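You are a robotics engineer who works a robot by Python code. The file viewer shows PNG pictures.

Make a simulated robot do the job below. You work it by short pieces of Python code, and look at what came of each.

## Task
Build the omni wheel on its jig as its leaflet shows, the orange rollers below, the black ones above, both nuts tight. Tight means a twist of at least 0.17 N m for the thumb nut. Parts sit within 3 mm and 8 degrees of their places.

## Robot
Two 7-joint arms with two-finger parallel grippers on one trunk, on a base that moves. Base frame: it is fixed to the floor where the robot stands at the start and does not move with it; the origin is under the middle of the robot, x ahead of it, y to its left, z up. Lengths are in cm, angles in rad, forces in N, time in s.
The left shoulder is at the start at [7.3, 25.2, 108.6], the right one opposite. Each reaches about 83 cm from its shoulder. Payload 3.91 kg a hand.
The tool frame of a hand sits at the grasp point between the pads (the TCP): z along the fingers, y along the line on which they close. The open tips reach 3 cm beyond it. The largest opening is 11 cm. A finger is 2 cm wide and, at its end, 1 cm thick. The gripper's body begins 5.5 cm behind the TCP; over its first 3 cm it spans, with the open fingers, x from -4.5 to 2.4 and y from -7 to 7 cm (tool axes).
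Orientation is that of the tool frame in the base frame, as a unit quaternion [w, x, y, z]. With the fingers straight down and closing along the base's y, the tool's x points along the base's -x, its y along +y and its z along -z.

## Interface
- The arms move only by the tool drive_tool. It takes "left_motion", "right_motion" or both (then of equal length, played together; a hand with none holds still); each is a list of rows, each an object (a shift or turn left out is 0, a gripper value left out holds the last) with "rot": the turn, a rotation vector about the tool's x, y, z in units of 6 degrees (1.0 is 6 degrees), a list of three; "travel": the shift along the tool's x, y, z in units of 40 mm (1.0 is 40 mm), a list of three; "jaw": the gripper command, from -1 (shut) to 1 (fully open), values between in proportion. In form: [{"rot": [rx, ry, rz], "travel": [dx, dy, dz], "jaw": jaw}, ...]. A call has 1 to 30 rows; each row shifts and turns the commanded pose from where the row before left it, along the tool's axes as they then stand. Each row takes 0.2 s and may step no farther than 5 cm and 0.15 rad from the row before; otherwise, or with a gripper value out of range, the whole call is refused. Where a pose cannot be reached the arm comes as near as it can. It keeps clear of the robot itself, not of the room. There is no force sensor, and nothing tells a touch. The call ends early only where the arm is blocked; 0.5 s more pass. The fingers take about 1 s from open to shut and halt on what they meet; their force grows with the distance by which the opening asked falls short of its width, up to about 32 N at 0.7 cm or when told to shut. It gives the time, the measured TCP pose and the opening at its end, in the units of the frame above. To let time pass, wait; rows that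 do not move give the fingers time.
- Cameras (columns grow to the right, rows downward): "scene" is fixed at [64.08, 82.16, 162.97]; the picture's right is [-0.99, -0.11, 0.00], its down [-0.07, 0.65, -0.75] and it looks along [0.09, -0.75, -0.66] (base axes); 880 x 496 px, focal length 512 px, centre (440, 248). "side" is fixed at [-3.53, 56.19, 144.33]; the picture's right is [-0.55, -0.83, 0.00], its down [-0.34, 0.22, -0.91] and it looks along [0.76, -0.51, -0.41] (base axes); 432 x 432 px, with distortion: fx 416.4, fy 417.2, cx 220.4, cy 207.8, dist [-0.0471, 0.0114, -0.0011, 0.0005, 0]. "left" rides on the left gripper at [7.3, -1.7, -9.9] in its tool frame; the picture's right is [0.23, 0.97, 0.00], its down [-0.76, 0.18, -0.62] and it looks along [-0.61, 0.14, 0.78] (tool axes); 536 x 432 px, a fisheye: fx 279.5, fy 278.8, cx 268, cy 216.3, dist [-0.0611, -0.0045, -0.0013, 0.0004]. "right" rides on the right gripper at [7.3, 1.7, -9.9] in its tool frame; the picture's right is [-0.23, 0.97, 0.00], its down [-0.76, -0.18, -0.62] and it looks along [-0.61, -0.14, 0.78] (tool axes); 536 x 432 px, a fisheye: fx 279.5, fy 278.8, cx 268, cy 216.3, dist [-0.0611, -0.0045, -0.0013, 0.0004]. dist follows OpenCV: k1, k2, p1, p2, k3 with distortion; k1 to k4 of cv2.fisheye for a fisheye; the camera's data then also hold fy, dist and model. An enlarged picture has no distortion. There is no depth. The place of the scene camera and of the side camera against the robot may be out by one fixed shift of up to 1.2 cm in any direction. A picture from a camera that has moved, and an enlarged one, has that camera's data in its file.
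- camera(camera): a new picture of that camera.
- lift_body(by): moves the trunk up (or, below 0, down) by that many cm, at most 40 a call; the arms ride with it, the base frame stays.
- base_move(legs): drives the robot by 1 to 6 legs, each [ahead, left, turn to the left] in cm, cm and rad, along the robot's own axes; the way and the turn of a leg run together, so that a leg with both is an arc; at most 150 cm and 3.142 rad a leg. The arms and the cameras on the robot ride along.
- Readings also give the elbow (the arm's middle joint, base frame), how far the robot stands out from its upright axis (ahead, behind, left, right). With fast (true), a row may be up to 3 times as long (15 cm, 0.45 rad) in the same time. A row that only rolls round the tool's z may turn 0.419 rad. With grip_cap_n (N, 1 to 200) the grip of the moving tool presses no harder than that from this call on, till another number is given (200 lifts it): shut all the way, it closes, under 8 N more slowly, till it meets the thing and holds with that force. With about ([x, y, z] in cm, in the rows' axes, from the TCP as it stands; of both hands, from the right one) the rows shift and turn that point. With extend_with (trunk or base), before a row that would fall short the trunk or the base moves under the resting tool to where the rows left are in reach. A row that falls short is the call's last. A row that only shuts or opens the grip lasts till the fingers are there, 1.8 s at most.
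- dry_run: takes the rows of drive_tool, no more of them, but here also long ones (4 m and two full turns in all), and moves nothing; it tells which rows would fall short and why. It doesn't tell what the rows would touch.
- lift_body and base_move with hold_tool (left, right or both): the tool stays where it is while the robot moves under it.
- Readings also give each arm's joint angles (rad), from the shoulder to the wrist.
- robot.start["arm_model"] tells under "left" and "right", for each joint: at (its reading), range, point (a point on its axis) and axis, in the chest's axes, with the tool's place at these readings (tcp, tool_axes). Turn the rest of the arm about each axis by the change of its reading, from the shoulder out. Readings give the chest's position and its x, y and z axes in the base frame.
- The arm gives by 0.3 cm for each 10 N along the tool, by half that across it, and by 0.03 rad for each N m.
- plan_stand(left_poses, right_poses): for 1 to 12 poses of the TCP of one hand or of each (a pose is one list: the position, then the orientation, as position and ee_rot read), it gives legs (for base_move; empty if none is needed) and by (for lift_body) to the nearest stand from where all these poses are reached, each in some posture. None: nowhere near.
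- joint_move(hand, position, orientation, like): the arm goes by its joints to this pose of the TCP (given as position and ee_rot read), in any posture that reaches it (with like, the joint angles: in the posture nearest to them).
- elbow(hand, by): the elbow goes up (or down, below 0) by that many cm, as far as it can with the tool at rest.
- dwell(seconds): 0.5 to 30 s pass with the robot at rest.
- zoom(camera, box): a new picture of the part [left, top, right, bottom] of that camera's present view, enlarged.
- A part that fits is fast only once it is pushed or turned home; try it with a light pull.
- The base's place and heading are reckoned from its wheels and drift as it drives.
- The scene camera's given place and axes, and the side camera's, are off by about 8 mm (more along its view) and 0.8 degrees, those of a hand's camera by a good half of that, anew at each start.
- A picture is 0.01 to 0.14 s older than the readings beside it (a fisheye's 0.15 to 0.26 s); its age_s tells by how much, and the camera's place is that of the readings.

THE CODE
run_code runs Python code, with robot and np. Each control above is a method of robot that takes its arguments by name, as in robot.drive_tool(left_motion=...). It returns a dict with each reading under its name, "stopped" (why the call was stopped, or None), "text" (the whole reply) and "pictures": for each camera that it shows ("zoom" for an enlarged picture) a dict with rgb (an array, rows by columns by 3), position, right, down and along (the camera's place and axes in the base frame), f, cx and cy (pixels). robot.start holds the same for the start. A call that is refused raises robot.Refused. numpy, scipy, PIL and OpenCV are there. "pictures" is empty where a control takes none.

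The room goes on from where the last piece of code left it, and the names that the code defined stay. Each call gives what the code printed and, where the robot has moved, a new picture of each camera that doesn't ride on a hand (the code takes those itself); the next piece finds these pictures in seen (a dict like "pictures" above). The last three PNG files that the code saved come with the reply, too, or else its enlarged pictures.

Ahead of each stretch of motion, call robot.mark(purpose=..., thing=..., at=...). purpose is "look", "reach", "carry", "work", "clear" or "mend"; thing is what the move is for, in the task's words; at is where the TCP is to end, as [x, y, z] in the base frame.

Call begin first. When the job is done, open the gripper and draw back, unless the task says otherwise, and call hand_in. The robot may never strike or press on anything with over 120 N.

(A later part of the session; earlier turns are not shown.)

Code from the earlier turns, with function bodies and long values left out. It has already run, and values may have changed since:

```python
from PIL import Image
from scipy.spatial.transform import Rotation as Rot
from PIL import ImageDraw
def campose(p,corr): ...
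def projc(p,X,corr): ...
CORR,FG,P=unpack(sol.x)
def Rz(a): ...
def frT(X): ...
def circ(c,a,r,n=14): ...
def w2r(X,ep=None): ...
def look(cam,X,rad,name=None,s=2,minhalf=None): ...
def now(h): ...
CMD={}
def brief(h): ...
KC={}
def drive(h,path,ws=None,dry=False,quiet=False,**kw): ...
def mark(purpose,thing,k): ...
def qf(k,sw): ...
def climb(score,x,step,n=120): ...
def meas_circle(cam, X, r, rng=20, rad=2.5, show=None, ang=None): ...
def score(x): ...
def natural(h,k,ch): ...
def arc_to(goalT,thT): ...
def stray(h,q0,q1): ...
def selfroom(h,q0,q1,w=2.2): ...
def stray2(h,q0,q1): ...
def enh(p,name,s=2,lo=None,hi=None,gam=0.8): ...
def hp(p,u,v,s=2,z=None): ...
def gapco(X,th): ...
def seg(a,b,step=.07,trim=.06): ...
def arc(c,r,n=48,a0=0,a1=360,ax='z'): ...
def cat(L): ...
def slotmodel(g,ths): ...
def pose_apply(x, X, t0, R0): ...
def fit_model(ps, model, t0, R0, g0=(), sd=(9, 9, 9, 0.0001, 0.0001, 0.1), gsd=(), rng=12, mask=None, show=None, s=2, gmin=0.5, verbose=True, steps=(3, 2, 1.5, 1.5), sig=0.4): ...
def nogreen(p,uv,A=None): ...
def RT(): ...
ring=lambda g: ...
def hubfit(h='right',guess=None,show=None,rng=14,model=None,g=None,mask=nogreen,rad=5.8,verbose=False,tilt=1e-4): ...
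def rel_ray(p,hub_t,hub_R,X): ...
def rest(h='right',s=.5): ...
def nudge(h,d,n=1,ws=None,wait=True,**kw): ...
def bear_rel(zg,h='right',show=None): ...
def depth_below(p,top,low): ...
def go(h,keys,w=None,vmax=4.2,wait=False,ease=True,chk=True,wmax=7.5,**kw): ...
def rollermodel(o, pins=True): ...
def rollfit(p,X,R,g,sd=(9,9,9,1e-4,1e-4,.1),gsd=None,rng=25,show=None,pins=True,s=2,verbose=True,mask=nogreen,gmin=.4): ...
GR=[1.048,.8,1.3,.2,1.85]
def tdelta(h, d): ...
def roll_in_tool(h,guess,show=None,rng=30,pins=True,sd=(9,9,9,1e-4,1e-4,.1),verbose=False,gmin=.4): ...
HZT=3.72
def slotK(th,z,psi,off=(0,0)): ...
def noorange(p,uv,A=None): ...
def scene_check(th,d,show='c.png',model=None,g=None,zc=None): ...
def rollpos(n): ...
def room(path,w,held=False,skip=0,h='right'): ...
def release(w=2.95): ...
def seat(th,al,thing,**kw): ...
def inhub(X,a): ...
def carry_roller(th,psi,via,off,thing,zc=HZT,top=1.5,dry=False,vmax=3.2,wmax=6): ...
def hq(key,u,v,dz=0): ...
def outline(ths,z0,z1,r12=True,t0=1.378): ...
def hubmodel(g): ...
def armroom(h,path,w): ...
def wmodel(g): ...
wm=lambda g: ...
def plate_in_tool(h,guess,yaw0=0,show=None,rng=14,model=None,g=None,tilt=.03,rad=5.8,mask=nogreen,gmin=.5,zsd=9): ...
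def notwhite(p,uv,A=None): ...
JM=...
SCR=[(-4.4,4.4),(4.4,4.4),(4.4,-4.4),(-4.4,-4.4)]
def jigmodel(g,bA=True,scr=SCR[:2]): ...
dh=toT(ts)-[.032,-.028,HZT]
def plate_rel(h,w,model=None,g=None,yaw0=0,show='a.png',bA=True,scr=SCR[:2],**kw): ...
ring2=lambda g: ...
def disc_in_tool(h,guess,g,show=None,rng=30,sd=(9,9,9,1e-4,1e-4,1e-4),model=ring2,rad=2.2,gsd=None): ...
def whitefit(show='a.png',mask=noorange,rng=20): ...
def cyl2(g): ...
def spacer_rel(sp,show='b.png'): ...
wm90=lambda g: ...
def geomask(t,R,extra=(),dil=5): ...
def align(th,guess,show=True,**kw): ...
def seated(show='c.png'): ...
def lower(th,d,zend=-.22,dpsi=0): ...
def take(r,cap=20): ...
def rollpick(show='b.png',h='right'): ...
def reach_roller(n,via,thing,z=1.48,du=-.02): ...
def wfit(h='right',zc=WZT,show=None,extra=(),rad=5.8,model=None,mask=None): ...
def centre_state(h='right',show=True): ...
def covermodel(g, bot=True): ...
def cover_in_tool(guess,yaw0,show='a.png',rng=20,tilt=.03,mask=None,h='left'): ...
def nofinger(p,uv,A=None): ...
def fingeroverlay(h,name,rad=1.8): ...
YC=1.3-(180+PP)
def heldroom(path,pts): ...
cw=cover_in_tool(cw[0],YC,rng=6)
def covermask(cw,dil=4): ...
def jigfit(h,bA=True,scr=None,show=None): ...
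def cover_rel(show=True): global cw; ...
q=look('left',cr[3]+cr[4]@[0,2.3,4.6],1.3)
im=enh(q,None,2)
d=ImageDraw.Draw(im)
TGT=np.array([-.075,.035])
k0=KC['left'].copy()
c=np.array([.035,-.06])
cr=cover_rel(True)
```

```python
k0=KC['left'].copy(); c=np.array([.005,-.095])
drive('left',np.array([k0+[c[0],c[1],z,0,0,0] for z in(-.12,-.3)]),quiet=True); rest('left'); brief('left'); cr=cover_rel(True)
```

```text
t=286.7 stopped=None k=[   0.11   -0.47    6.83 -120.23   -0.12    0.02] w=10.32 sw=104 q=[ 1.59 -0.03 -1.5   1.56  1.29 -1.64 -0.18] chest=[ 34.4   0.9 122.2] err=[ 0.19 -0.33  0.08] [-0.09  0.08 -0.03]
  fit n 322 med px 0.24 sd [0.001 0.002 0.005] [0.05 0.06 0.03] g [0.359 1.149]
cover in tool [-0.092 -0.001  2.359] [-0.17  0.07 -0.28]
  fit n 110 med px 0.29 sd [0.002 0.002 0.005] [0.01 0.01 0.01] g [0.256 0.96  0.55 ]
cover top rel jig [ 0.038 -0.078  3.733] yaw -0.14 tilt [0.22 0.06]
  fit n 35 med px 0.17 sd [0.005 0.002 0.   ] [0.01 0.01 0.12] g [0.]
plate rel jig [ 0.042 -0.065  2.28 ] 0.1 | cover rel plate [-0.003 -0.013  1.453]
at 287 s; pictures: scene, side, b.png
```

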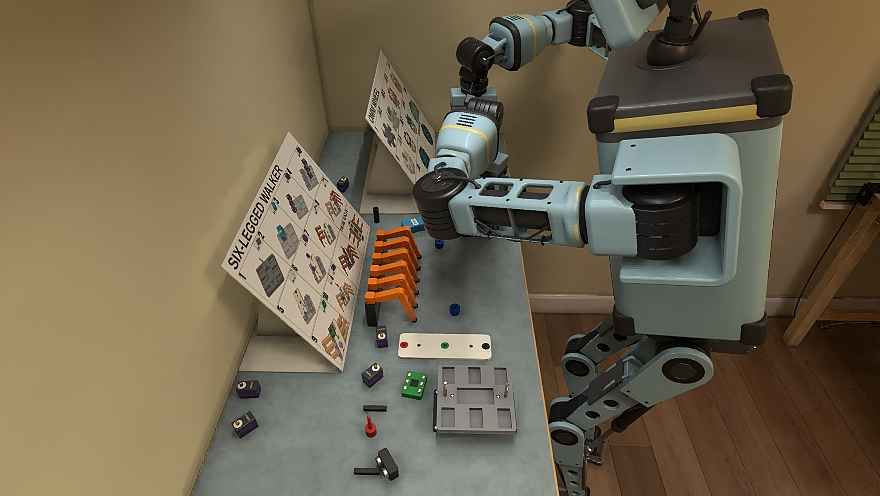

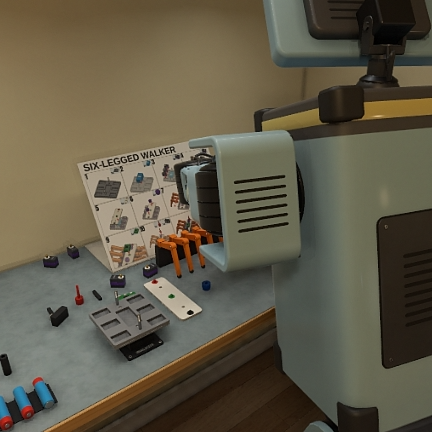

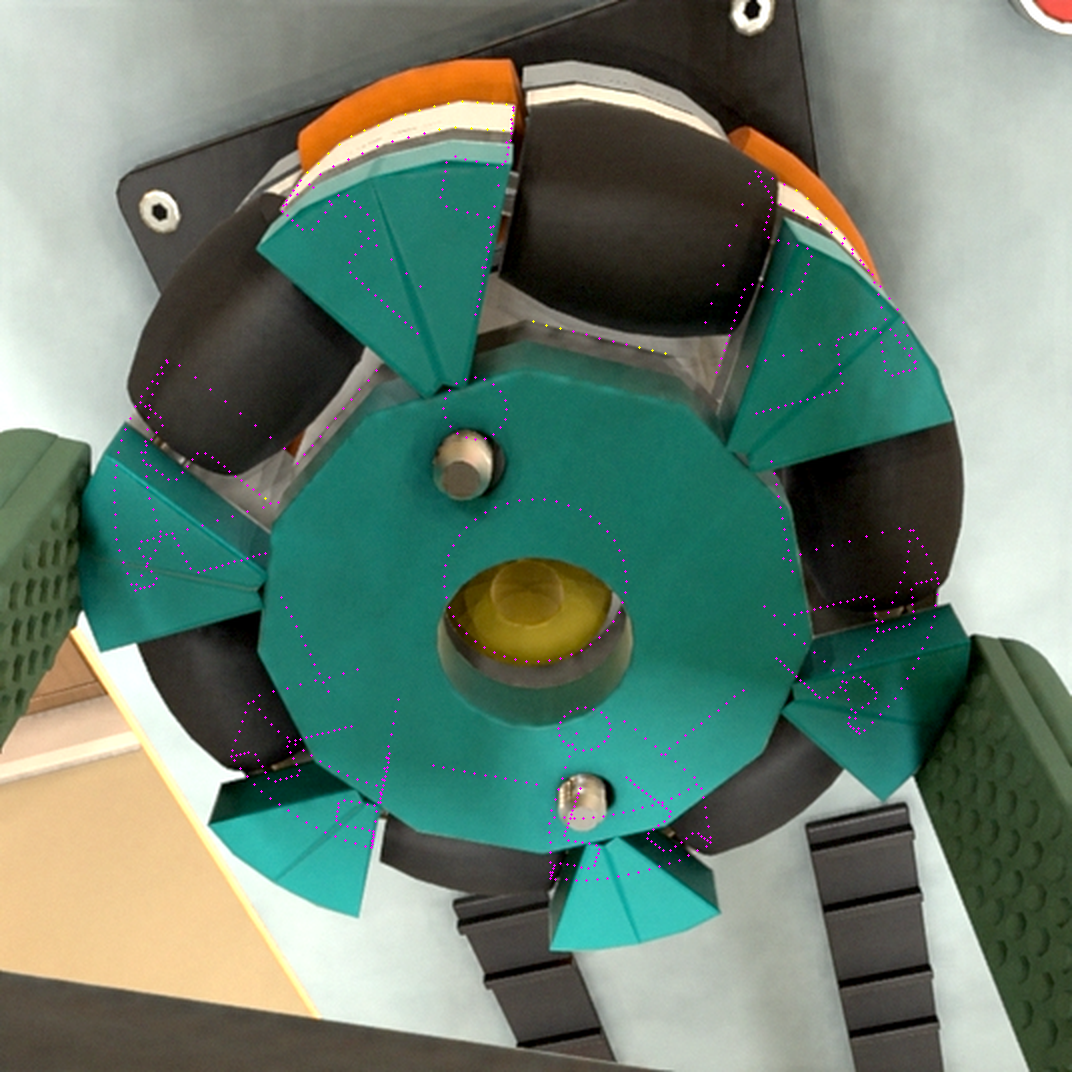

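```python
k0=KC['left'].copy(); c=np.array([-.025,.01])
drive('left',np.array([k0+[c[0],c[1],z,0,0,0] for z in(-.22,-.46,-.68)]),quiet=True); rest('left'); brief('left'); cr=cover_rel(True)
```

```text
t=288.2 stopped=None k=[   0.08   -0.35    6.72 -120.32   -0.25   -0.  ] w=10.32 sw=104 q=[ 1.59 -0.03 -1.51  1.56  1.29 -1.64 -0.19] chest=[ 34.3   0.7 122.2] err=[ 0.19 -0.21  0.65] [-0.22  0.12 -0.12]
  fit n 328 med px 0.27 sd [0.002 0.003 0.005] [0.06 0.05 0.03] g [0.359 1.149]
cover in tool [-0.075 -0.002  2.239] [ 0.18  0.19 -0.22]
  fit n 124 med px 0.33 sd [0.002 0.001 0.004] [0.01 0.01 0.01] g [0.256 0.96  0.55 ]
cover top rel jig [-0.009 -0.102  3.774] yaw -0.46 tilt [-0.09  0.05]
  fit n 40 med px 0.2 sd [0.004 0.002 0.   ] [0.01 0.01 0.13] g [0.]
plate rel jig [ 0.048 -0.096  2.28 ] 0.29 | cover rel plate [-0.057 -0.006  1.494]
at 288 s; pictures: scene, side, b.png
```

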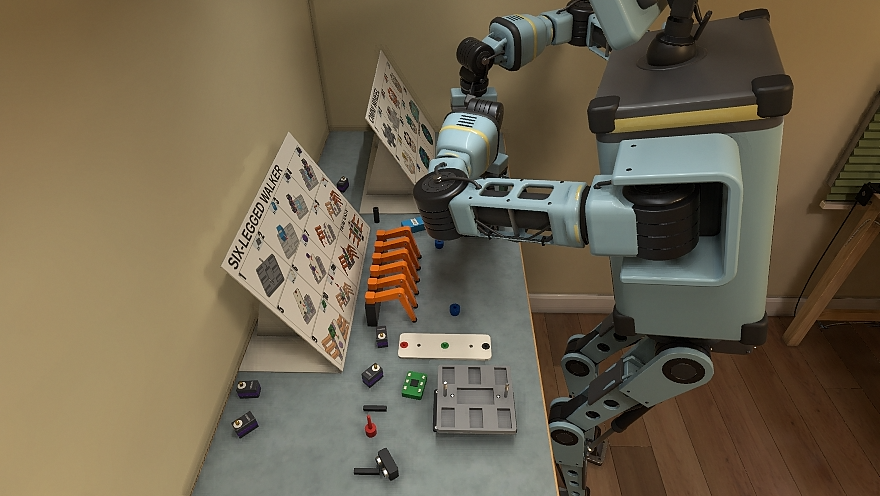

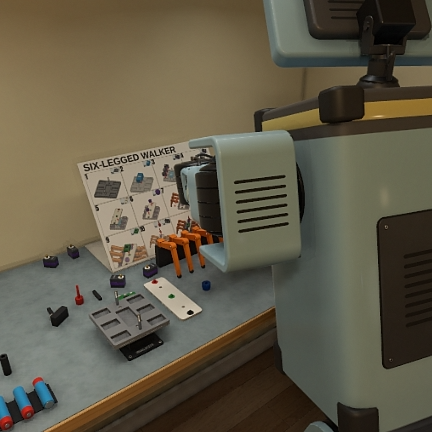

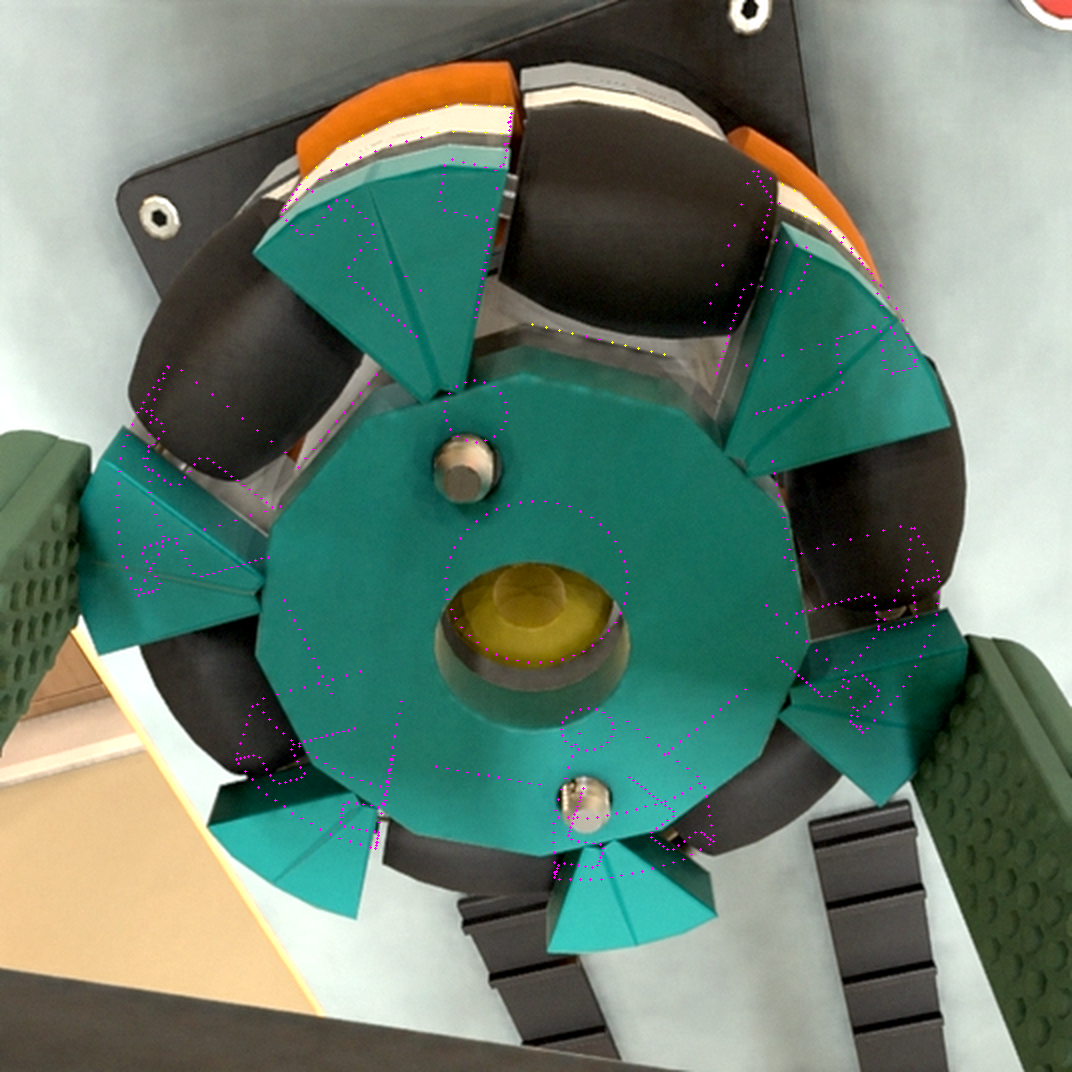

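```python
tj,Rj=cr[3],cr[4]; ims=[]
for s_ in(1,-1):
    q=look('left',cw[2]+Rj@[0,s_*2.35,0],.8); ims.append(enh(q,None,1.2,gam=.7))
Image.fromarray(np.hstack([np.asarray(a) for a in ims])).save('a.png')
q=look('left',cw[2]+Rj@[2.15,3.72,-1],2.6); enh(q,'b.png',2,gam=.6)
q=look('left',cw[2]+Rj@[-2.15,3.72,-1],2.6); enh(q,'c.png',2,gam=.6)
```

```text
at 288 s; pictures: a.png, b.png, c.png
```

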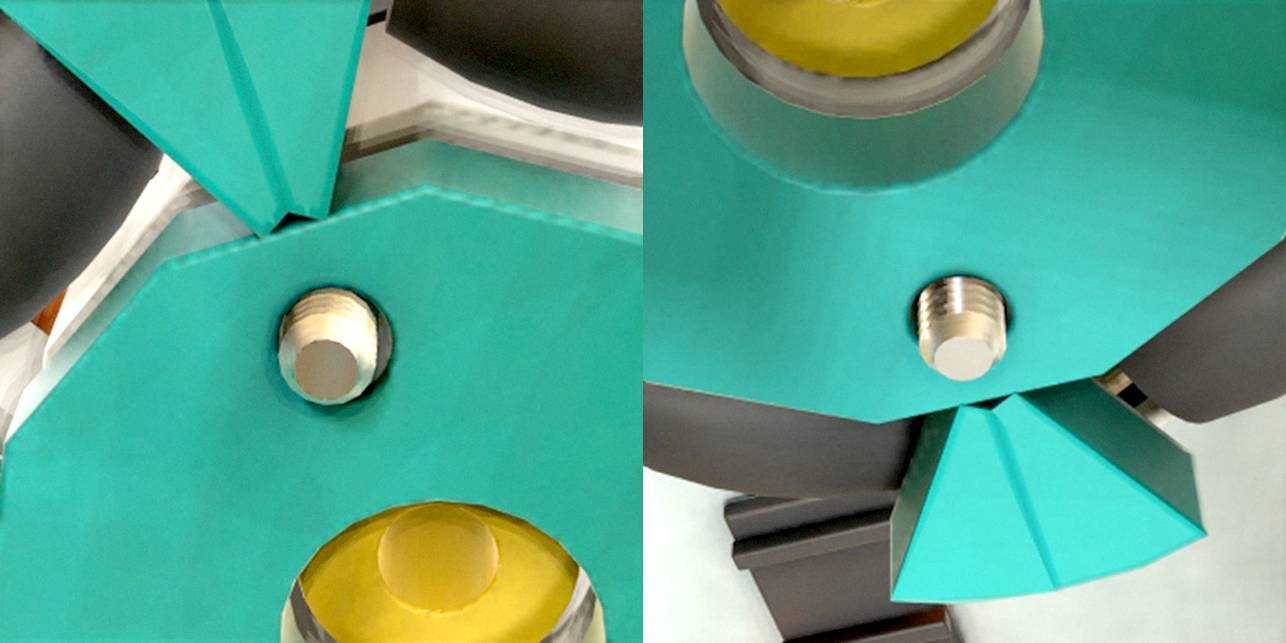

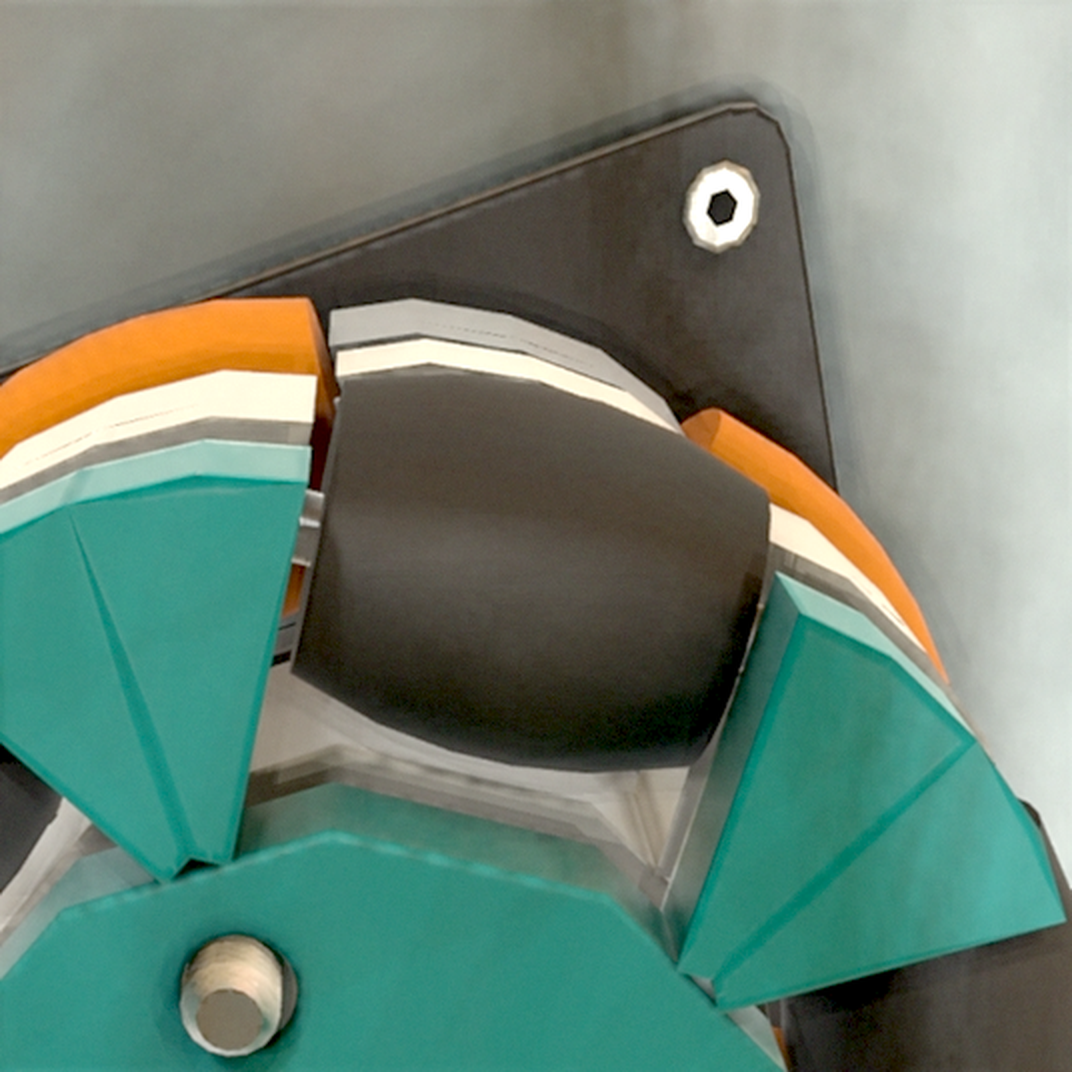

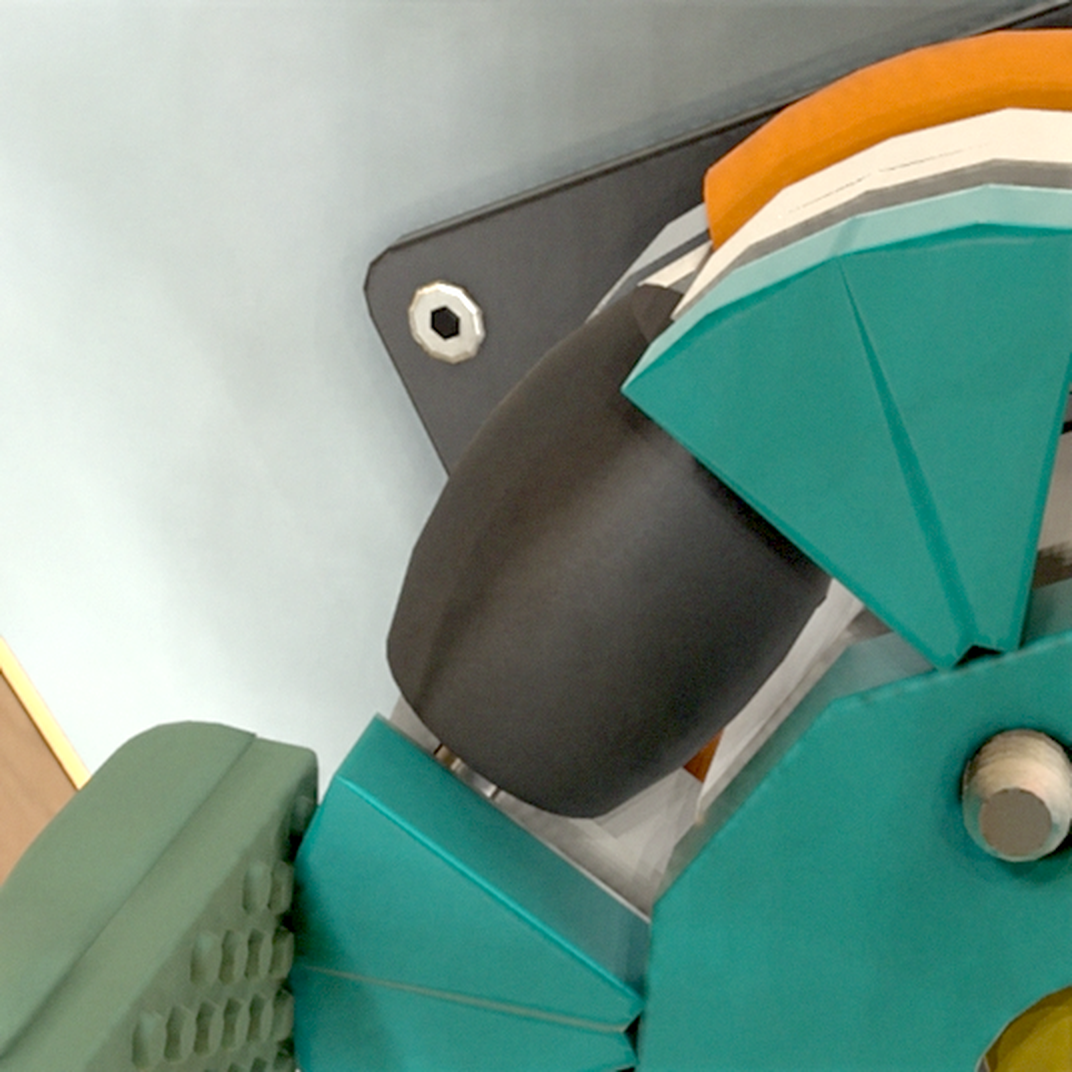

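```python
def studs_rel(t,R,zt,h='left',show='a.png',guess=(0,0)):
    # stud tips in the frame t,R (table-like axes), tips zt above t
    out=[];ims=[]
    for s_ in(1,-1):
        X=t+R@[guess[0],guess[1]+s_*2.35,zt]; q=look(h,X,.7)
        a,_,ga=fit_model(q,lambda g:arc([0,0,0],g[0],32),X,R,[.196],sd=(9,9,1e-4,1e-4,1e-4,1e-4),gsd=[1e-4],rng=14,show='s.png',s=1.2,steps=(4,3,2),gmin=.2,verbose=False)
        out.append((a-t)@R); ims.append(np.asarray(Image.open('s.png')))
    if show: Image.fromarray(np.hstack(ims)).save(show)
    out=np.array(out); print('studs',out[:,:2].round(3).tolist(),'mid',out.mean(0)[:2].round(3),'spacing',round(out[0,1]-out[1,1],3),'yaw',round(-np.degrees((out[0,0]-out[1,0])/4.7),2)); return out
def cframe():
    R=cw[3]@Rz(-np.pi/2); 
    if R[:,0]@RT()[:,0]<0: R=R@Rz(np.pi)
    return cw[2],R
for zt in(.4,.46,.52): o=studs_rel(*cframe(),zt,guess=(-.02,.07))
```

```text
studs [[-0.038, 2.367], [0.001, -2.373]] mid [-0.019 -0.003] spacing 4.741 yaw 0.49
studs [[-0.027, 2.393], [0.014, -2.322]] mid [-0.007  0.035] spacing 4.715 yaw 0.5
studs [[-0.015, 2.417], [0.024, -2.267]] mid [0.005 0.075] spacing 4.684 yaw 0.48
at 288 s; pictures: s.png, a.png
```

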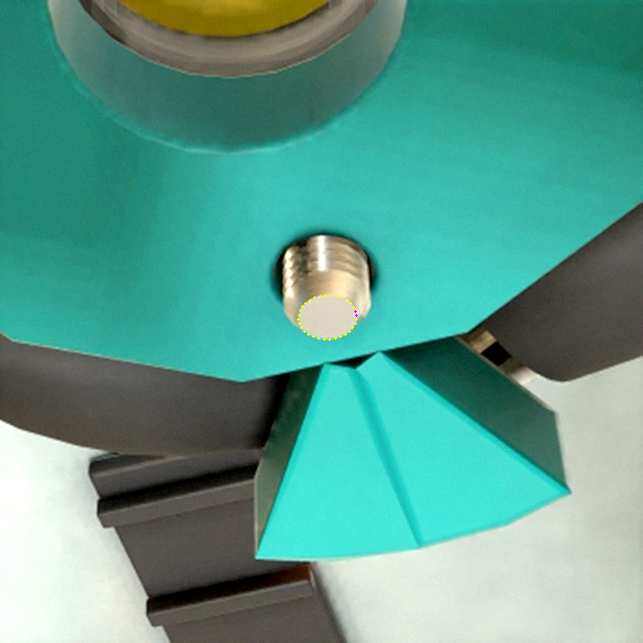

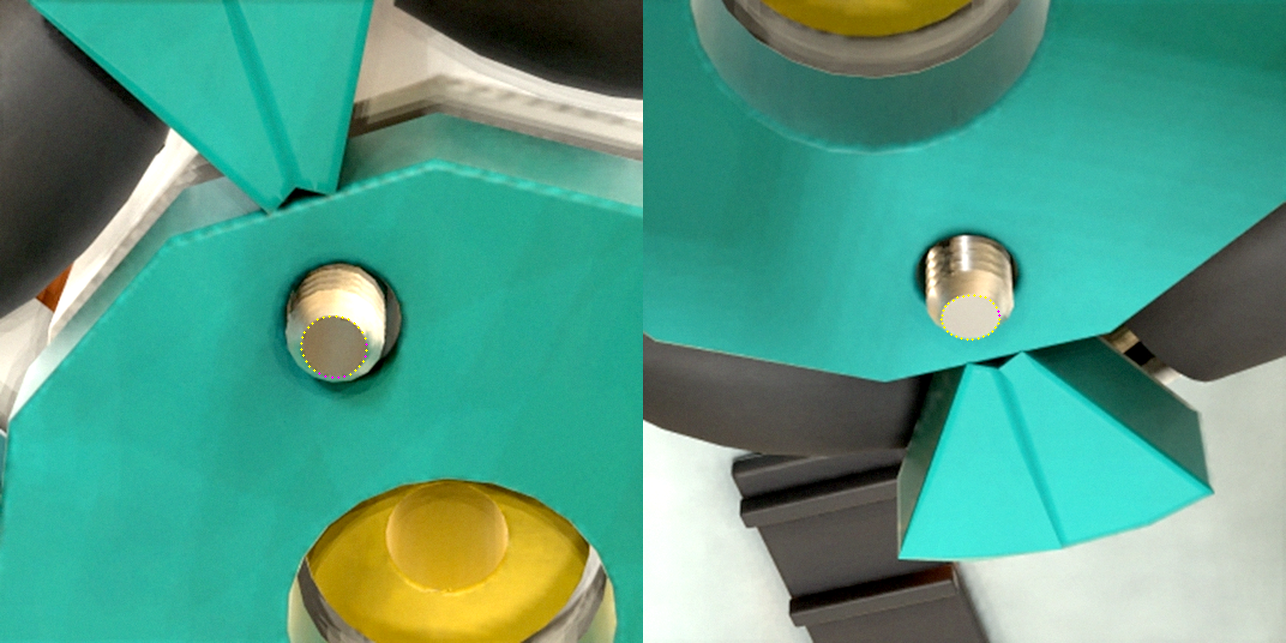

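```python
k0=KC['left'].copy(); mark('mend','cover',k0+[0,.04,.65,0,0,0])
drive('left',np.array([k0+[0,.02,.4,.1,0,0],k0+[.01,.045,.66,.25,0,0]]),quiet=True); rest('left'); brief('left'); cr=cover_rel(False)
o=studs_rel(*cframe(),1.985-cr[2][2],guess=(0,.0))
```

```text
t=289.6 stopped=None k=[   0.06   -0.16    6.81 -119.78   -0.12   -0.03] w=10.32 sw=104 q=[ 1.58 -0.02 -1.5   1.57  1.29 -1.64 -0.17] chest=[ 34.3   0.7 122.3] err=[ 0.14 -0.07  0.08] [-0.12  0.03  0.17]
  fit n 325 med px 0.25 sd [0.001 0.002 0.005] [0.05 0.05 0.03] g [0.359 1.149]
cover in tool [-0.075  0.001  2.243] [ 0.16  0.18 -0.21]
  fit n 115 med px 0.3 sd [0.002 0.002 0.005] [0.01 0.01 0.01] g [0.256 0.96  0.55 ]
cover top rel jig [-0.014  0.022  3.767] yaw 0.08 tilt [-0.15 -0.1 ]
  fit n 20 med px 0.09 sd [0.006 0.002 0.   ] [0.01 0.01 0.22] g [0.]
plate rel jig [ 0.047 -0.101  2.28 ] 0.27 | cover rel plate [-0.06   0.123  1.487]
studs [[-0.005, 2.282], [-0.007, -2.415]] mid [-0.006 -0.067] spacing 4.697 yaw -0.02
at 290 s; pictures: scene, side, s.png, a.png
```

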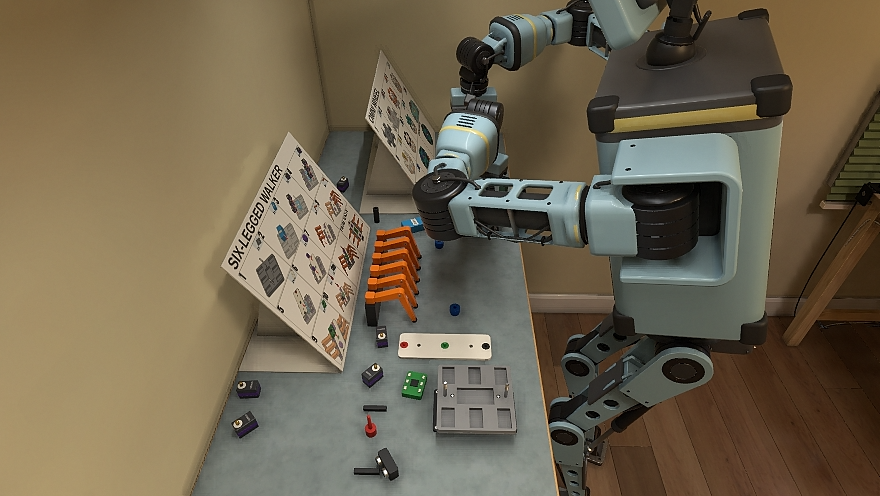

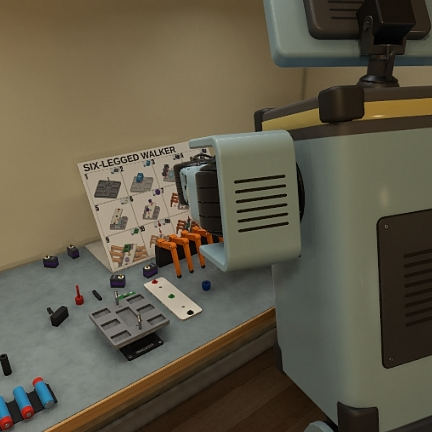

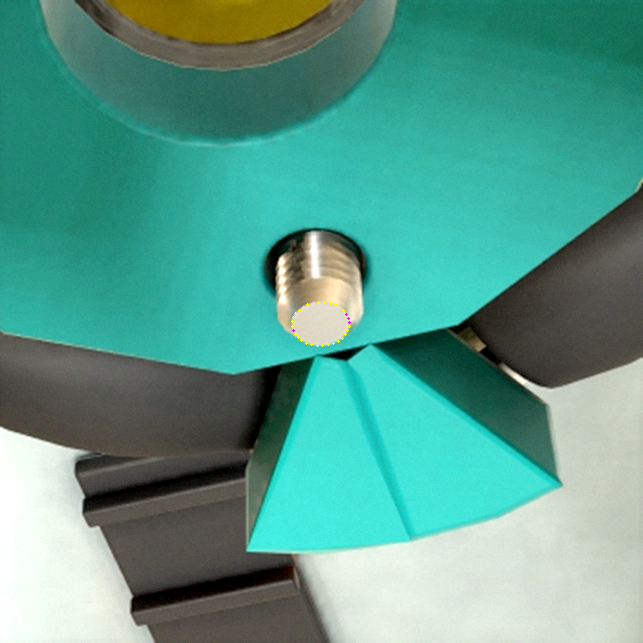

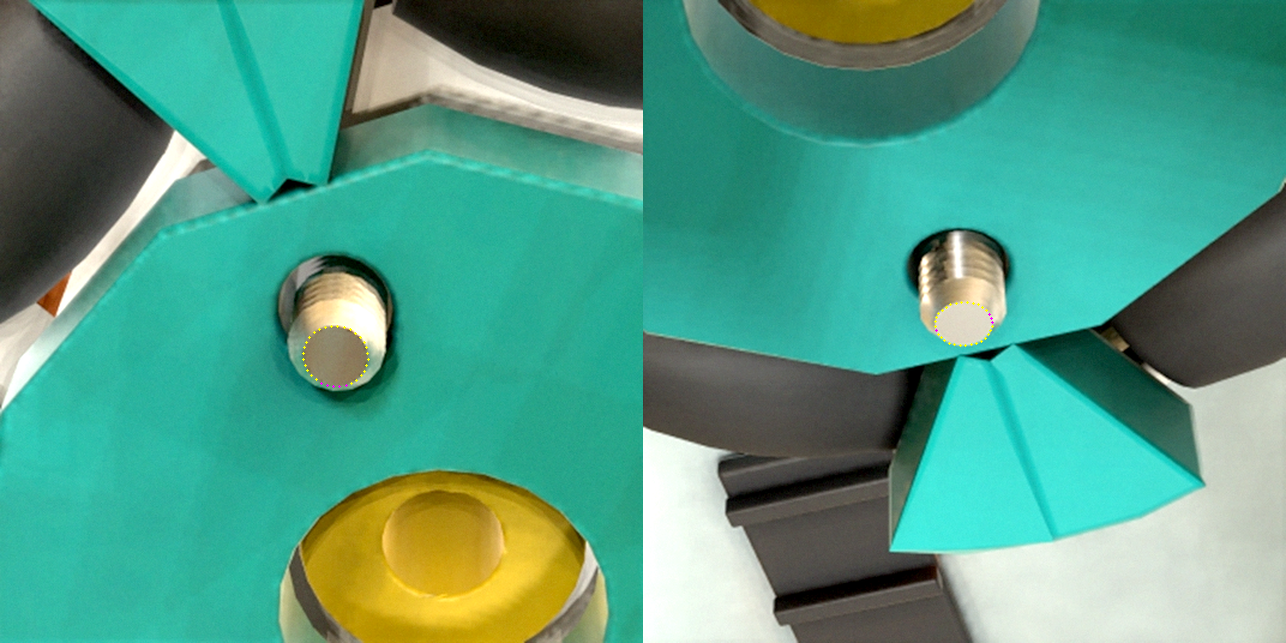

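```python
k0=KC['left'].copy(); mark('work','cover',k0+[0,-.06,-.7,0,0,0])
drive('left',np.array([k0+[0,-.035,-.04,0,0,0],k0+[0,-.065,-.12,0,0,0]]),quiet=True); rest('left'); brief('left'); cr=cover_rel(False)
o=studs_rel(*cframe(),1.985-cr[2][2],guess=(0,.0))
```

```text
t=290.9 stopped=None k=[   0.07   -0.36    6.63 -119.84   -0.22   -0.16] w=10.32 sw=104 q=[ 1.58 -0.02 -1.51  1.57  1.28 -1.64 -0.17] chest=[ 34.3   0.7 122.3] err=[ 0.15 -0.2   0.02] [-0.27 -0.03  0.11]
  fit n 326 med px 0.25 sd [0.001 0.002 0.005] [0.05 0.05 0.03] g [0.359 1.149]
cover in tool [-0.076  0.001  2.244] [ 0.15  0.16 -0.24]
  fit n 124 med px 0.31 sd [0.002 0.002 0.005] [0.01 0.01 0.01] g [0.256 0.96  0.55 ]
cover top rel jig [-0.044 -0.091  3.745] yaw 0.03 tilt [-0.2   0.12]
  fit n 38 med px 0.16 sd [0.005 0.002 0.   ] [0.01 0.01 0.12] g [0.]
plate rel jig [ 0.05  -0.097  2.28 ] 0.11 | cover rel plate [-0.094  0.006  1.465]
studs [[0.036, 2.391], [0.036, -2.301]] mid [0.036 0.045] spacing 4.692 yaw -0.0
at 291 s; pictures: scene, side, s.png, a.png
```

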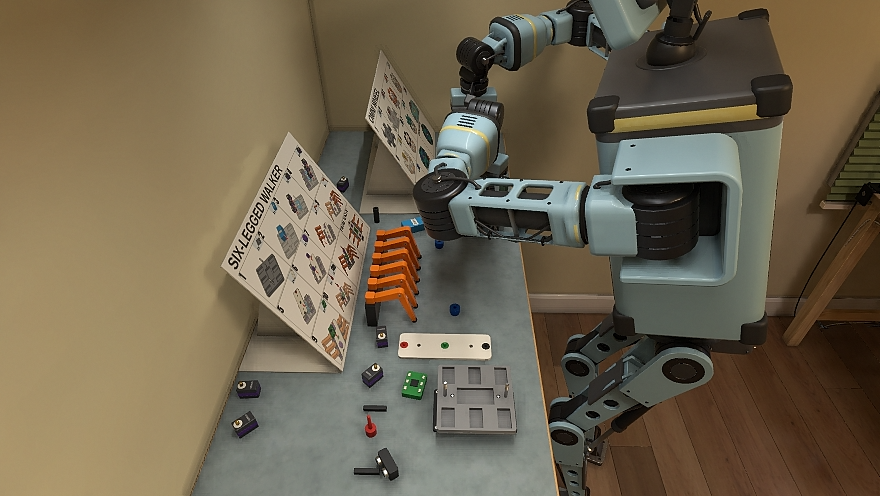

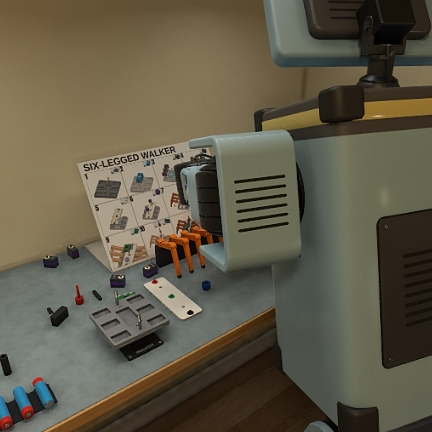

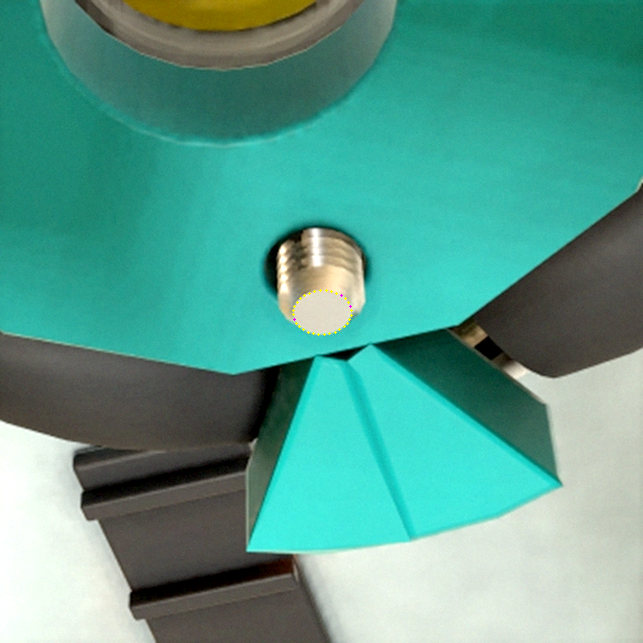

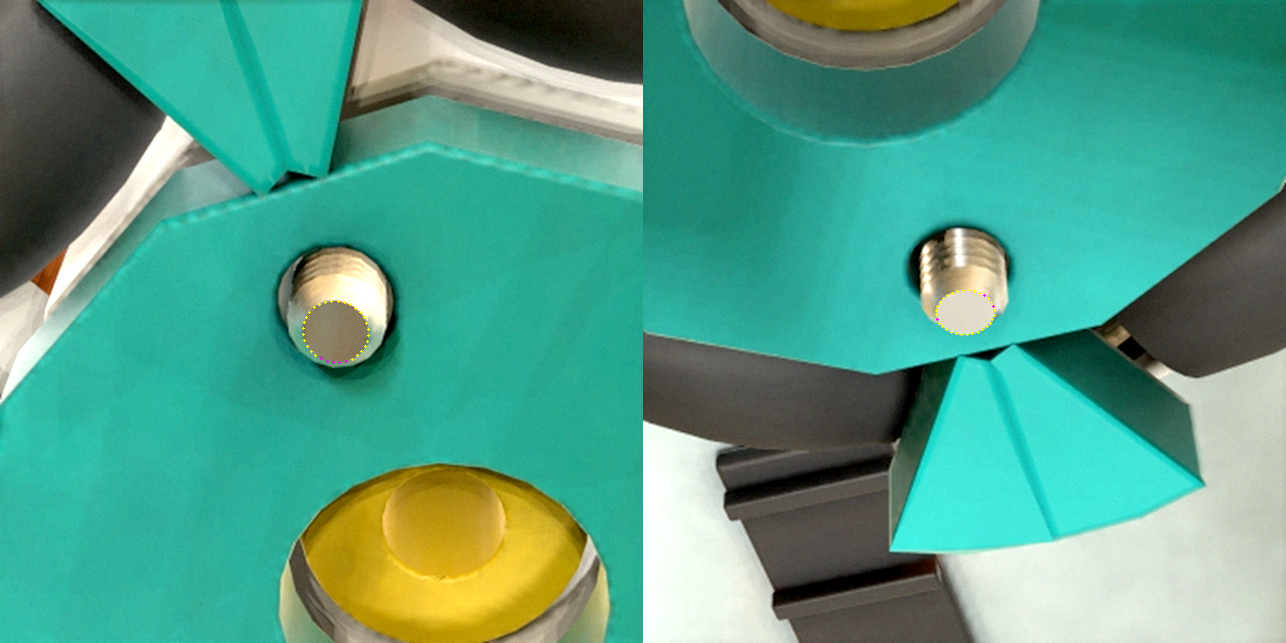

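```python
k0=KC['left'].copy()
drive('left',np.array([k0+[.025,.025,-.03,0,0,0],k0+[.025,.025,-.12,0,0,0]]),quiet=True); rest('left'); brief('left'); cr=cover_rel(False)
o=studs_rel(*cframe(),1.985-cr[2][2],guess=(0,.0))
```

```text
t=291.9 stopped=None k=[   0.08   -0.36    6.62 -119.81   -0.2    -0.26] w=10.32 sw=104 q=[ 1.58 -0.02 -1.51  1.57  1.28 -1.64 -0.17] chest=[ 34.2   0.7 122.3] err=[ 0.13 -0.22  0.13] [-0.3  -0.12  0.14]
  fit n 321 med px 0.23 sd [0.001 0.002 0.005] [0.05 0.05 0.03] g [0.359 1.149]
cover in tool [-0.077  0.001  2.245] [ 0.15  0.16 -0.23]
  fit n 118 med px 0.32 sd [0.002 0.001 0.005] [0.01 0.01 0.01] g [0.256 0.96  0.55 ]
cover top rel jig [-0.038 -0.096  3.725] yaw 0.03 tilt [-0.25  0.14]
  fit n 38 med px 0.17 sd [0.005 0.002 0.   ] [0.01 0.01 0.12] g [0.]
plate rel jig [ 0.055 -0.099  2.28 ] 0.16 | cover rel plate [-0.093  0.004  1.445]
studs [[0.035, 2.394], [0.036, -2.29]] mid [0.035 0.052] spacing 4.684 yaw 0.01
at 292 s; pictures: scene, side, s.png, a.png
```

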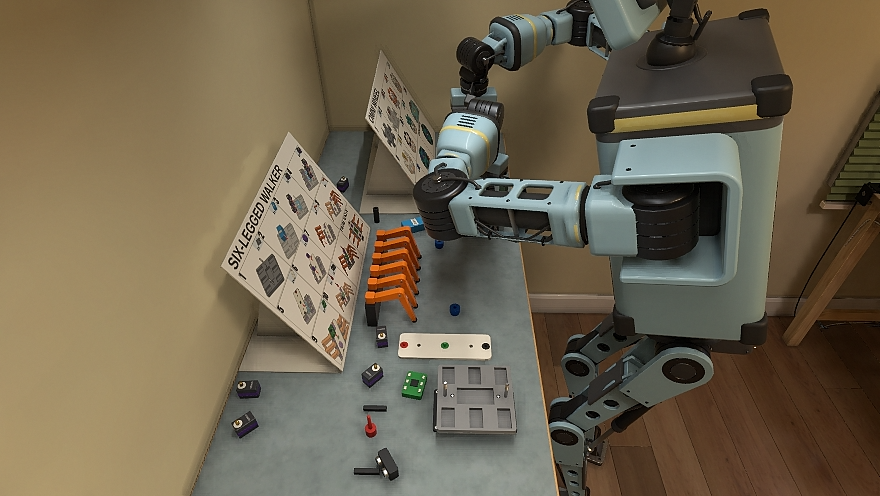

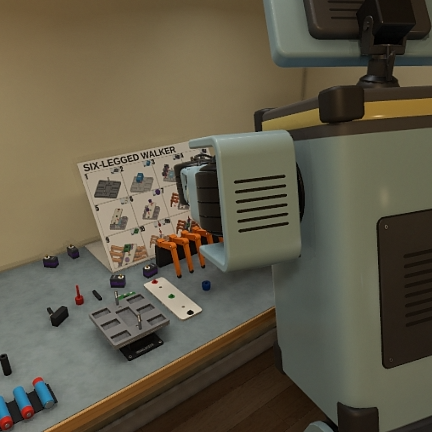

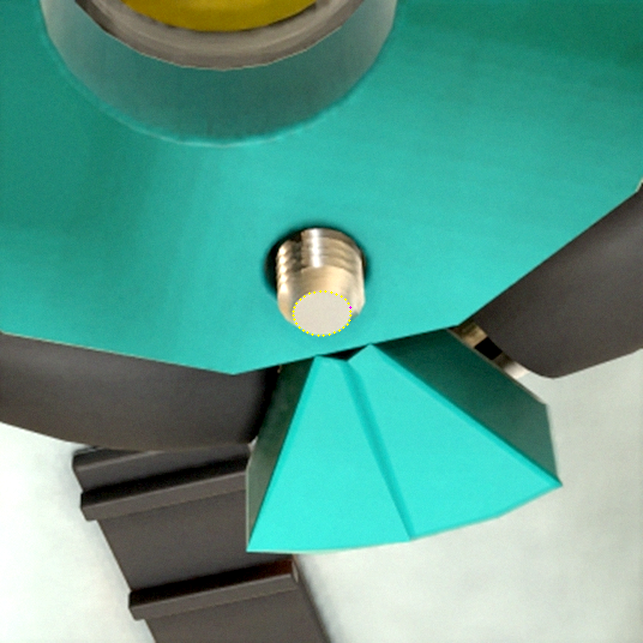

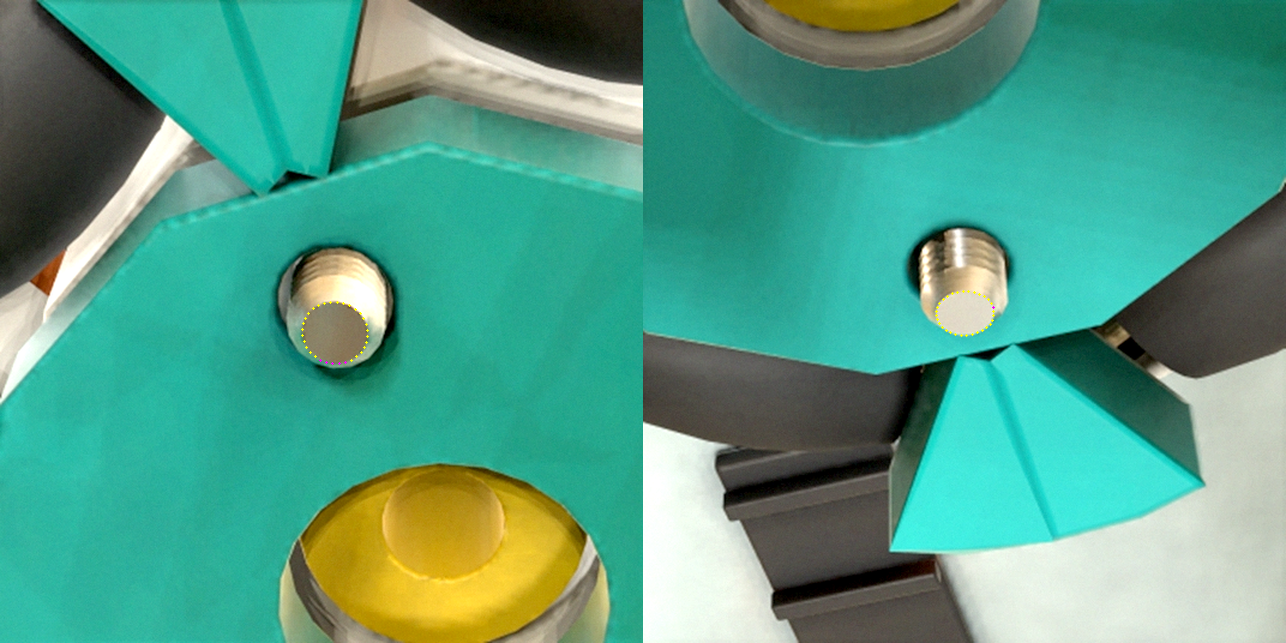

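```python
k0=KC['left'].copy()
drive('left',np.array([k0+[.025,.025,0,0,0,0],k0+[.045,.045,0,0,0,0],k0+[.06,.06,0,0,0,0]]),quiet=True); rest('left'); brief('left'); cr=cover_rel(False)
o=studs_rel(*cframe(),1.975-cr[2][2],guess=(0,.0))
```

```text
t=293.1 stopped=None k=[   0.17   -0.37    6.5  -119.74   -0.13   -0.04] w=10.32 sw=104 q=[ 1.58 -0.02 -1.51  1.56  1.28 -1.63 -0.18] chest=[ 34.3   0.7 122.3] err=[ 0.18 -0.31  0.01] [-0.13  0.03  0.21]
  fit n 322 med px 0.23 sd [0.001 0.003 0.005] [0.05 0.05 0.03] g [0.359 1.149]
cover in tool [-0.094  0.002  2.242] [ 1.44  2.4  -0.24]
  fit n 114 med px 0.32 sd [0.002 0.001 0.005] [0.01 0.01 0.01] g [0.256 0.96  0.55 ]
cover top rel jig [ 0.028 -0.112  3.501] yaw 0.09 tilt [-1.43 -2.3 ]
  fit n 31 med px 0.11 sd [0.005 0.002 0.   ] [0.01 0.01 0.09] g [0.]
plate rel jig [ 0.041 -0.101  2.28 ] 0.16 | cover rel plate [-0.013 -0.012  1.221]
studs [[-0.011, 2.443], [-0.053, -2.331]] mid [-0.032  0.056] spacing 4.774 yaw -0.51
at 293 s; pictures: scene, side, s.png, a.png
```

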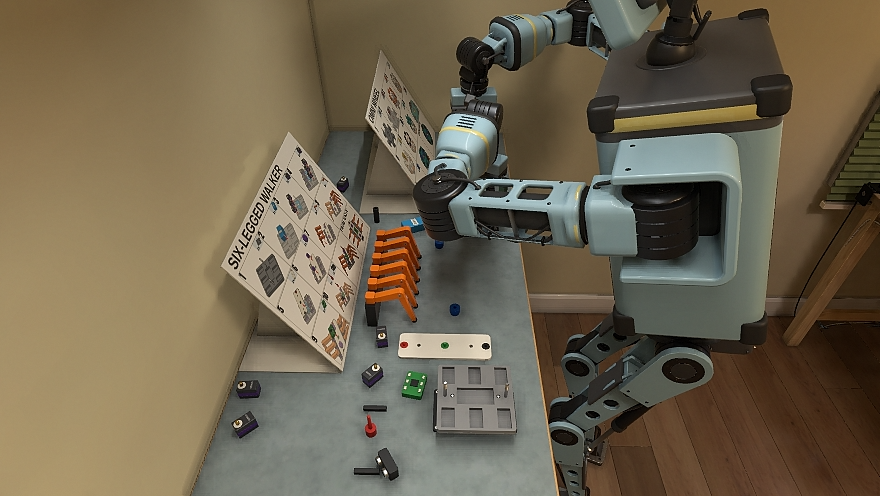

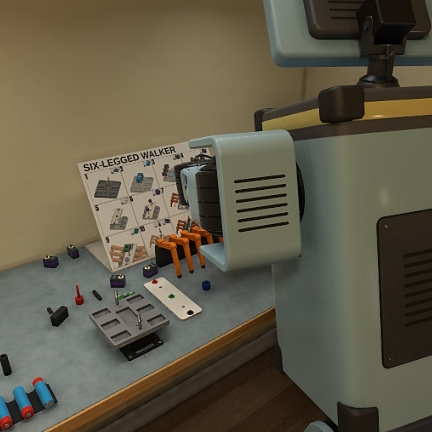

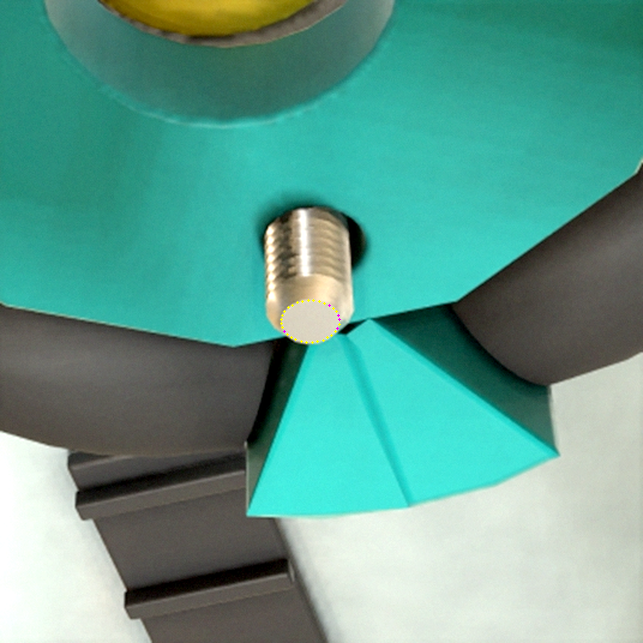

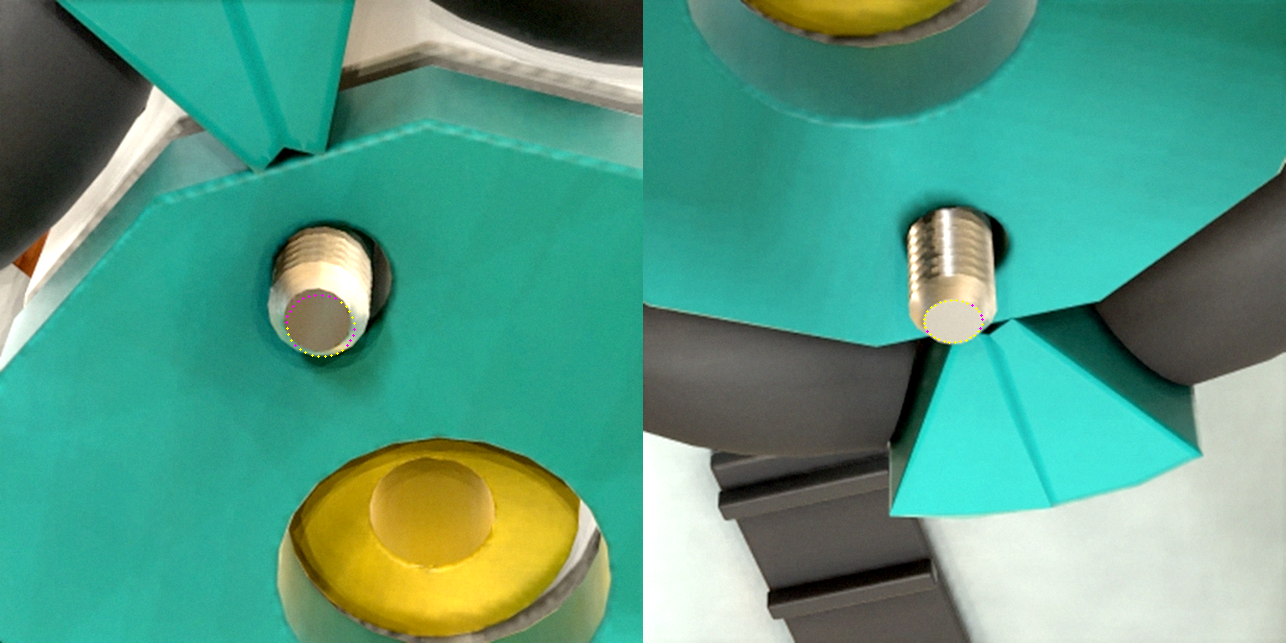

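```python
def rollers_rel(ths=(60,0,120,180,-60,-120),show=True):
    tj,Rj=cr[3],cr[4]; tp=tj+Rj@[.05,-.1,2.28]; tc,Rc=cframe(); ims=[]; out={}
    for th in ths:
        Q=Rj@Rz(np.radians(th)); X=tp+Q@[4.3,0,-.28]; Rr=Q@Rz(np.pi/2); p=look('left',X+[0,0,.3],2.0)
        cam=campose(p,CORR)[0]; o=(cam-X)@Rr
        def m(p,uv,A):
            # hidden by the cover or the plate?
            ok=nofinger(p,uv)&(((A-tp)@Rj)[:,2]>-.05)
            for f in np.linspace(0,-.8,5):
                a=(A-tc)@Rc; c=(cam-tc)@Rc; s=(f-a[:,2])/(c[2]-a[:,2]); B=a+(c-a)*s[:,None]; r=np.hypot(B[:,0],B[:,1]); an=np.arctan2(B[:,1],B[:,0]); an=(an+np.pi/6)%(np.pi/3)-np.pi/6
                ins=(s>0)&((r*np.cos(an)<3.18)|((np.abs(r*np.sin(an))>1.36)&(r<5.22))); ok&=~ins
            return ok
        try:
            t,R,_=fit_model(p,rollermodel(o,False),X,Rr,GR,sd=(.1,.1,.02,1e-4,1e-4,.01),gsd=[1e-4]*5,rng=0,mask=m,show='s.png',s=.8,steps=(8,6,4,3,2),gmin=.2,verbose=False)
        except Exception as e: print(th,e); continue
        d=(t-tc)@(Rc@Rz(np.radians(th))); dp=(t-tp)@Q; out[th]=d
        print(th,'rel cover (radial, axial, z)',d.round(3),'rel plate',dp.round(3)); ims.append(np.asarray(Image.open('s.png')))
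    if show: Image.fromarray(np.vstack([np.hstack(ims[:3]),np.hstack(ims[3:6])])).save('a.png')
    return out
ro=rollers_rel()
```

```text
60 rel cover (radial, axial, z) [ 4.214 -0.013 -1.668] rel plate [ 4.267  0.002 -0.247]
0 rel cover (radial, axial, z) [ 4.262 -0.074 -1.605] rel plate [ 4.279 -0.019 -0.279]
120 rel cover (radial, axial, z) [ 4.281  0.11  -1.587] rel plate [ 4.315  0.076 -0.274]
180 rel cover (radial, axial, z) [ 4.345  0.083 -1.388] rel plate [ 4.33   0.042 -0.277]
-60 rel cover (radial, axial, z) [ 4.326 -0.104 -1.403] rel plate [ 4.293 -0.064 -0.281]
-120 rel cover (radial, axial, z) [ 4.318 -0.002 -1.257] rel plate [ 4.275 -0.008 -0.238]
at 293 s; pictures: s.png, a.png
```

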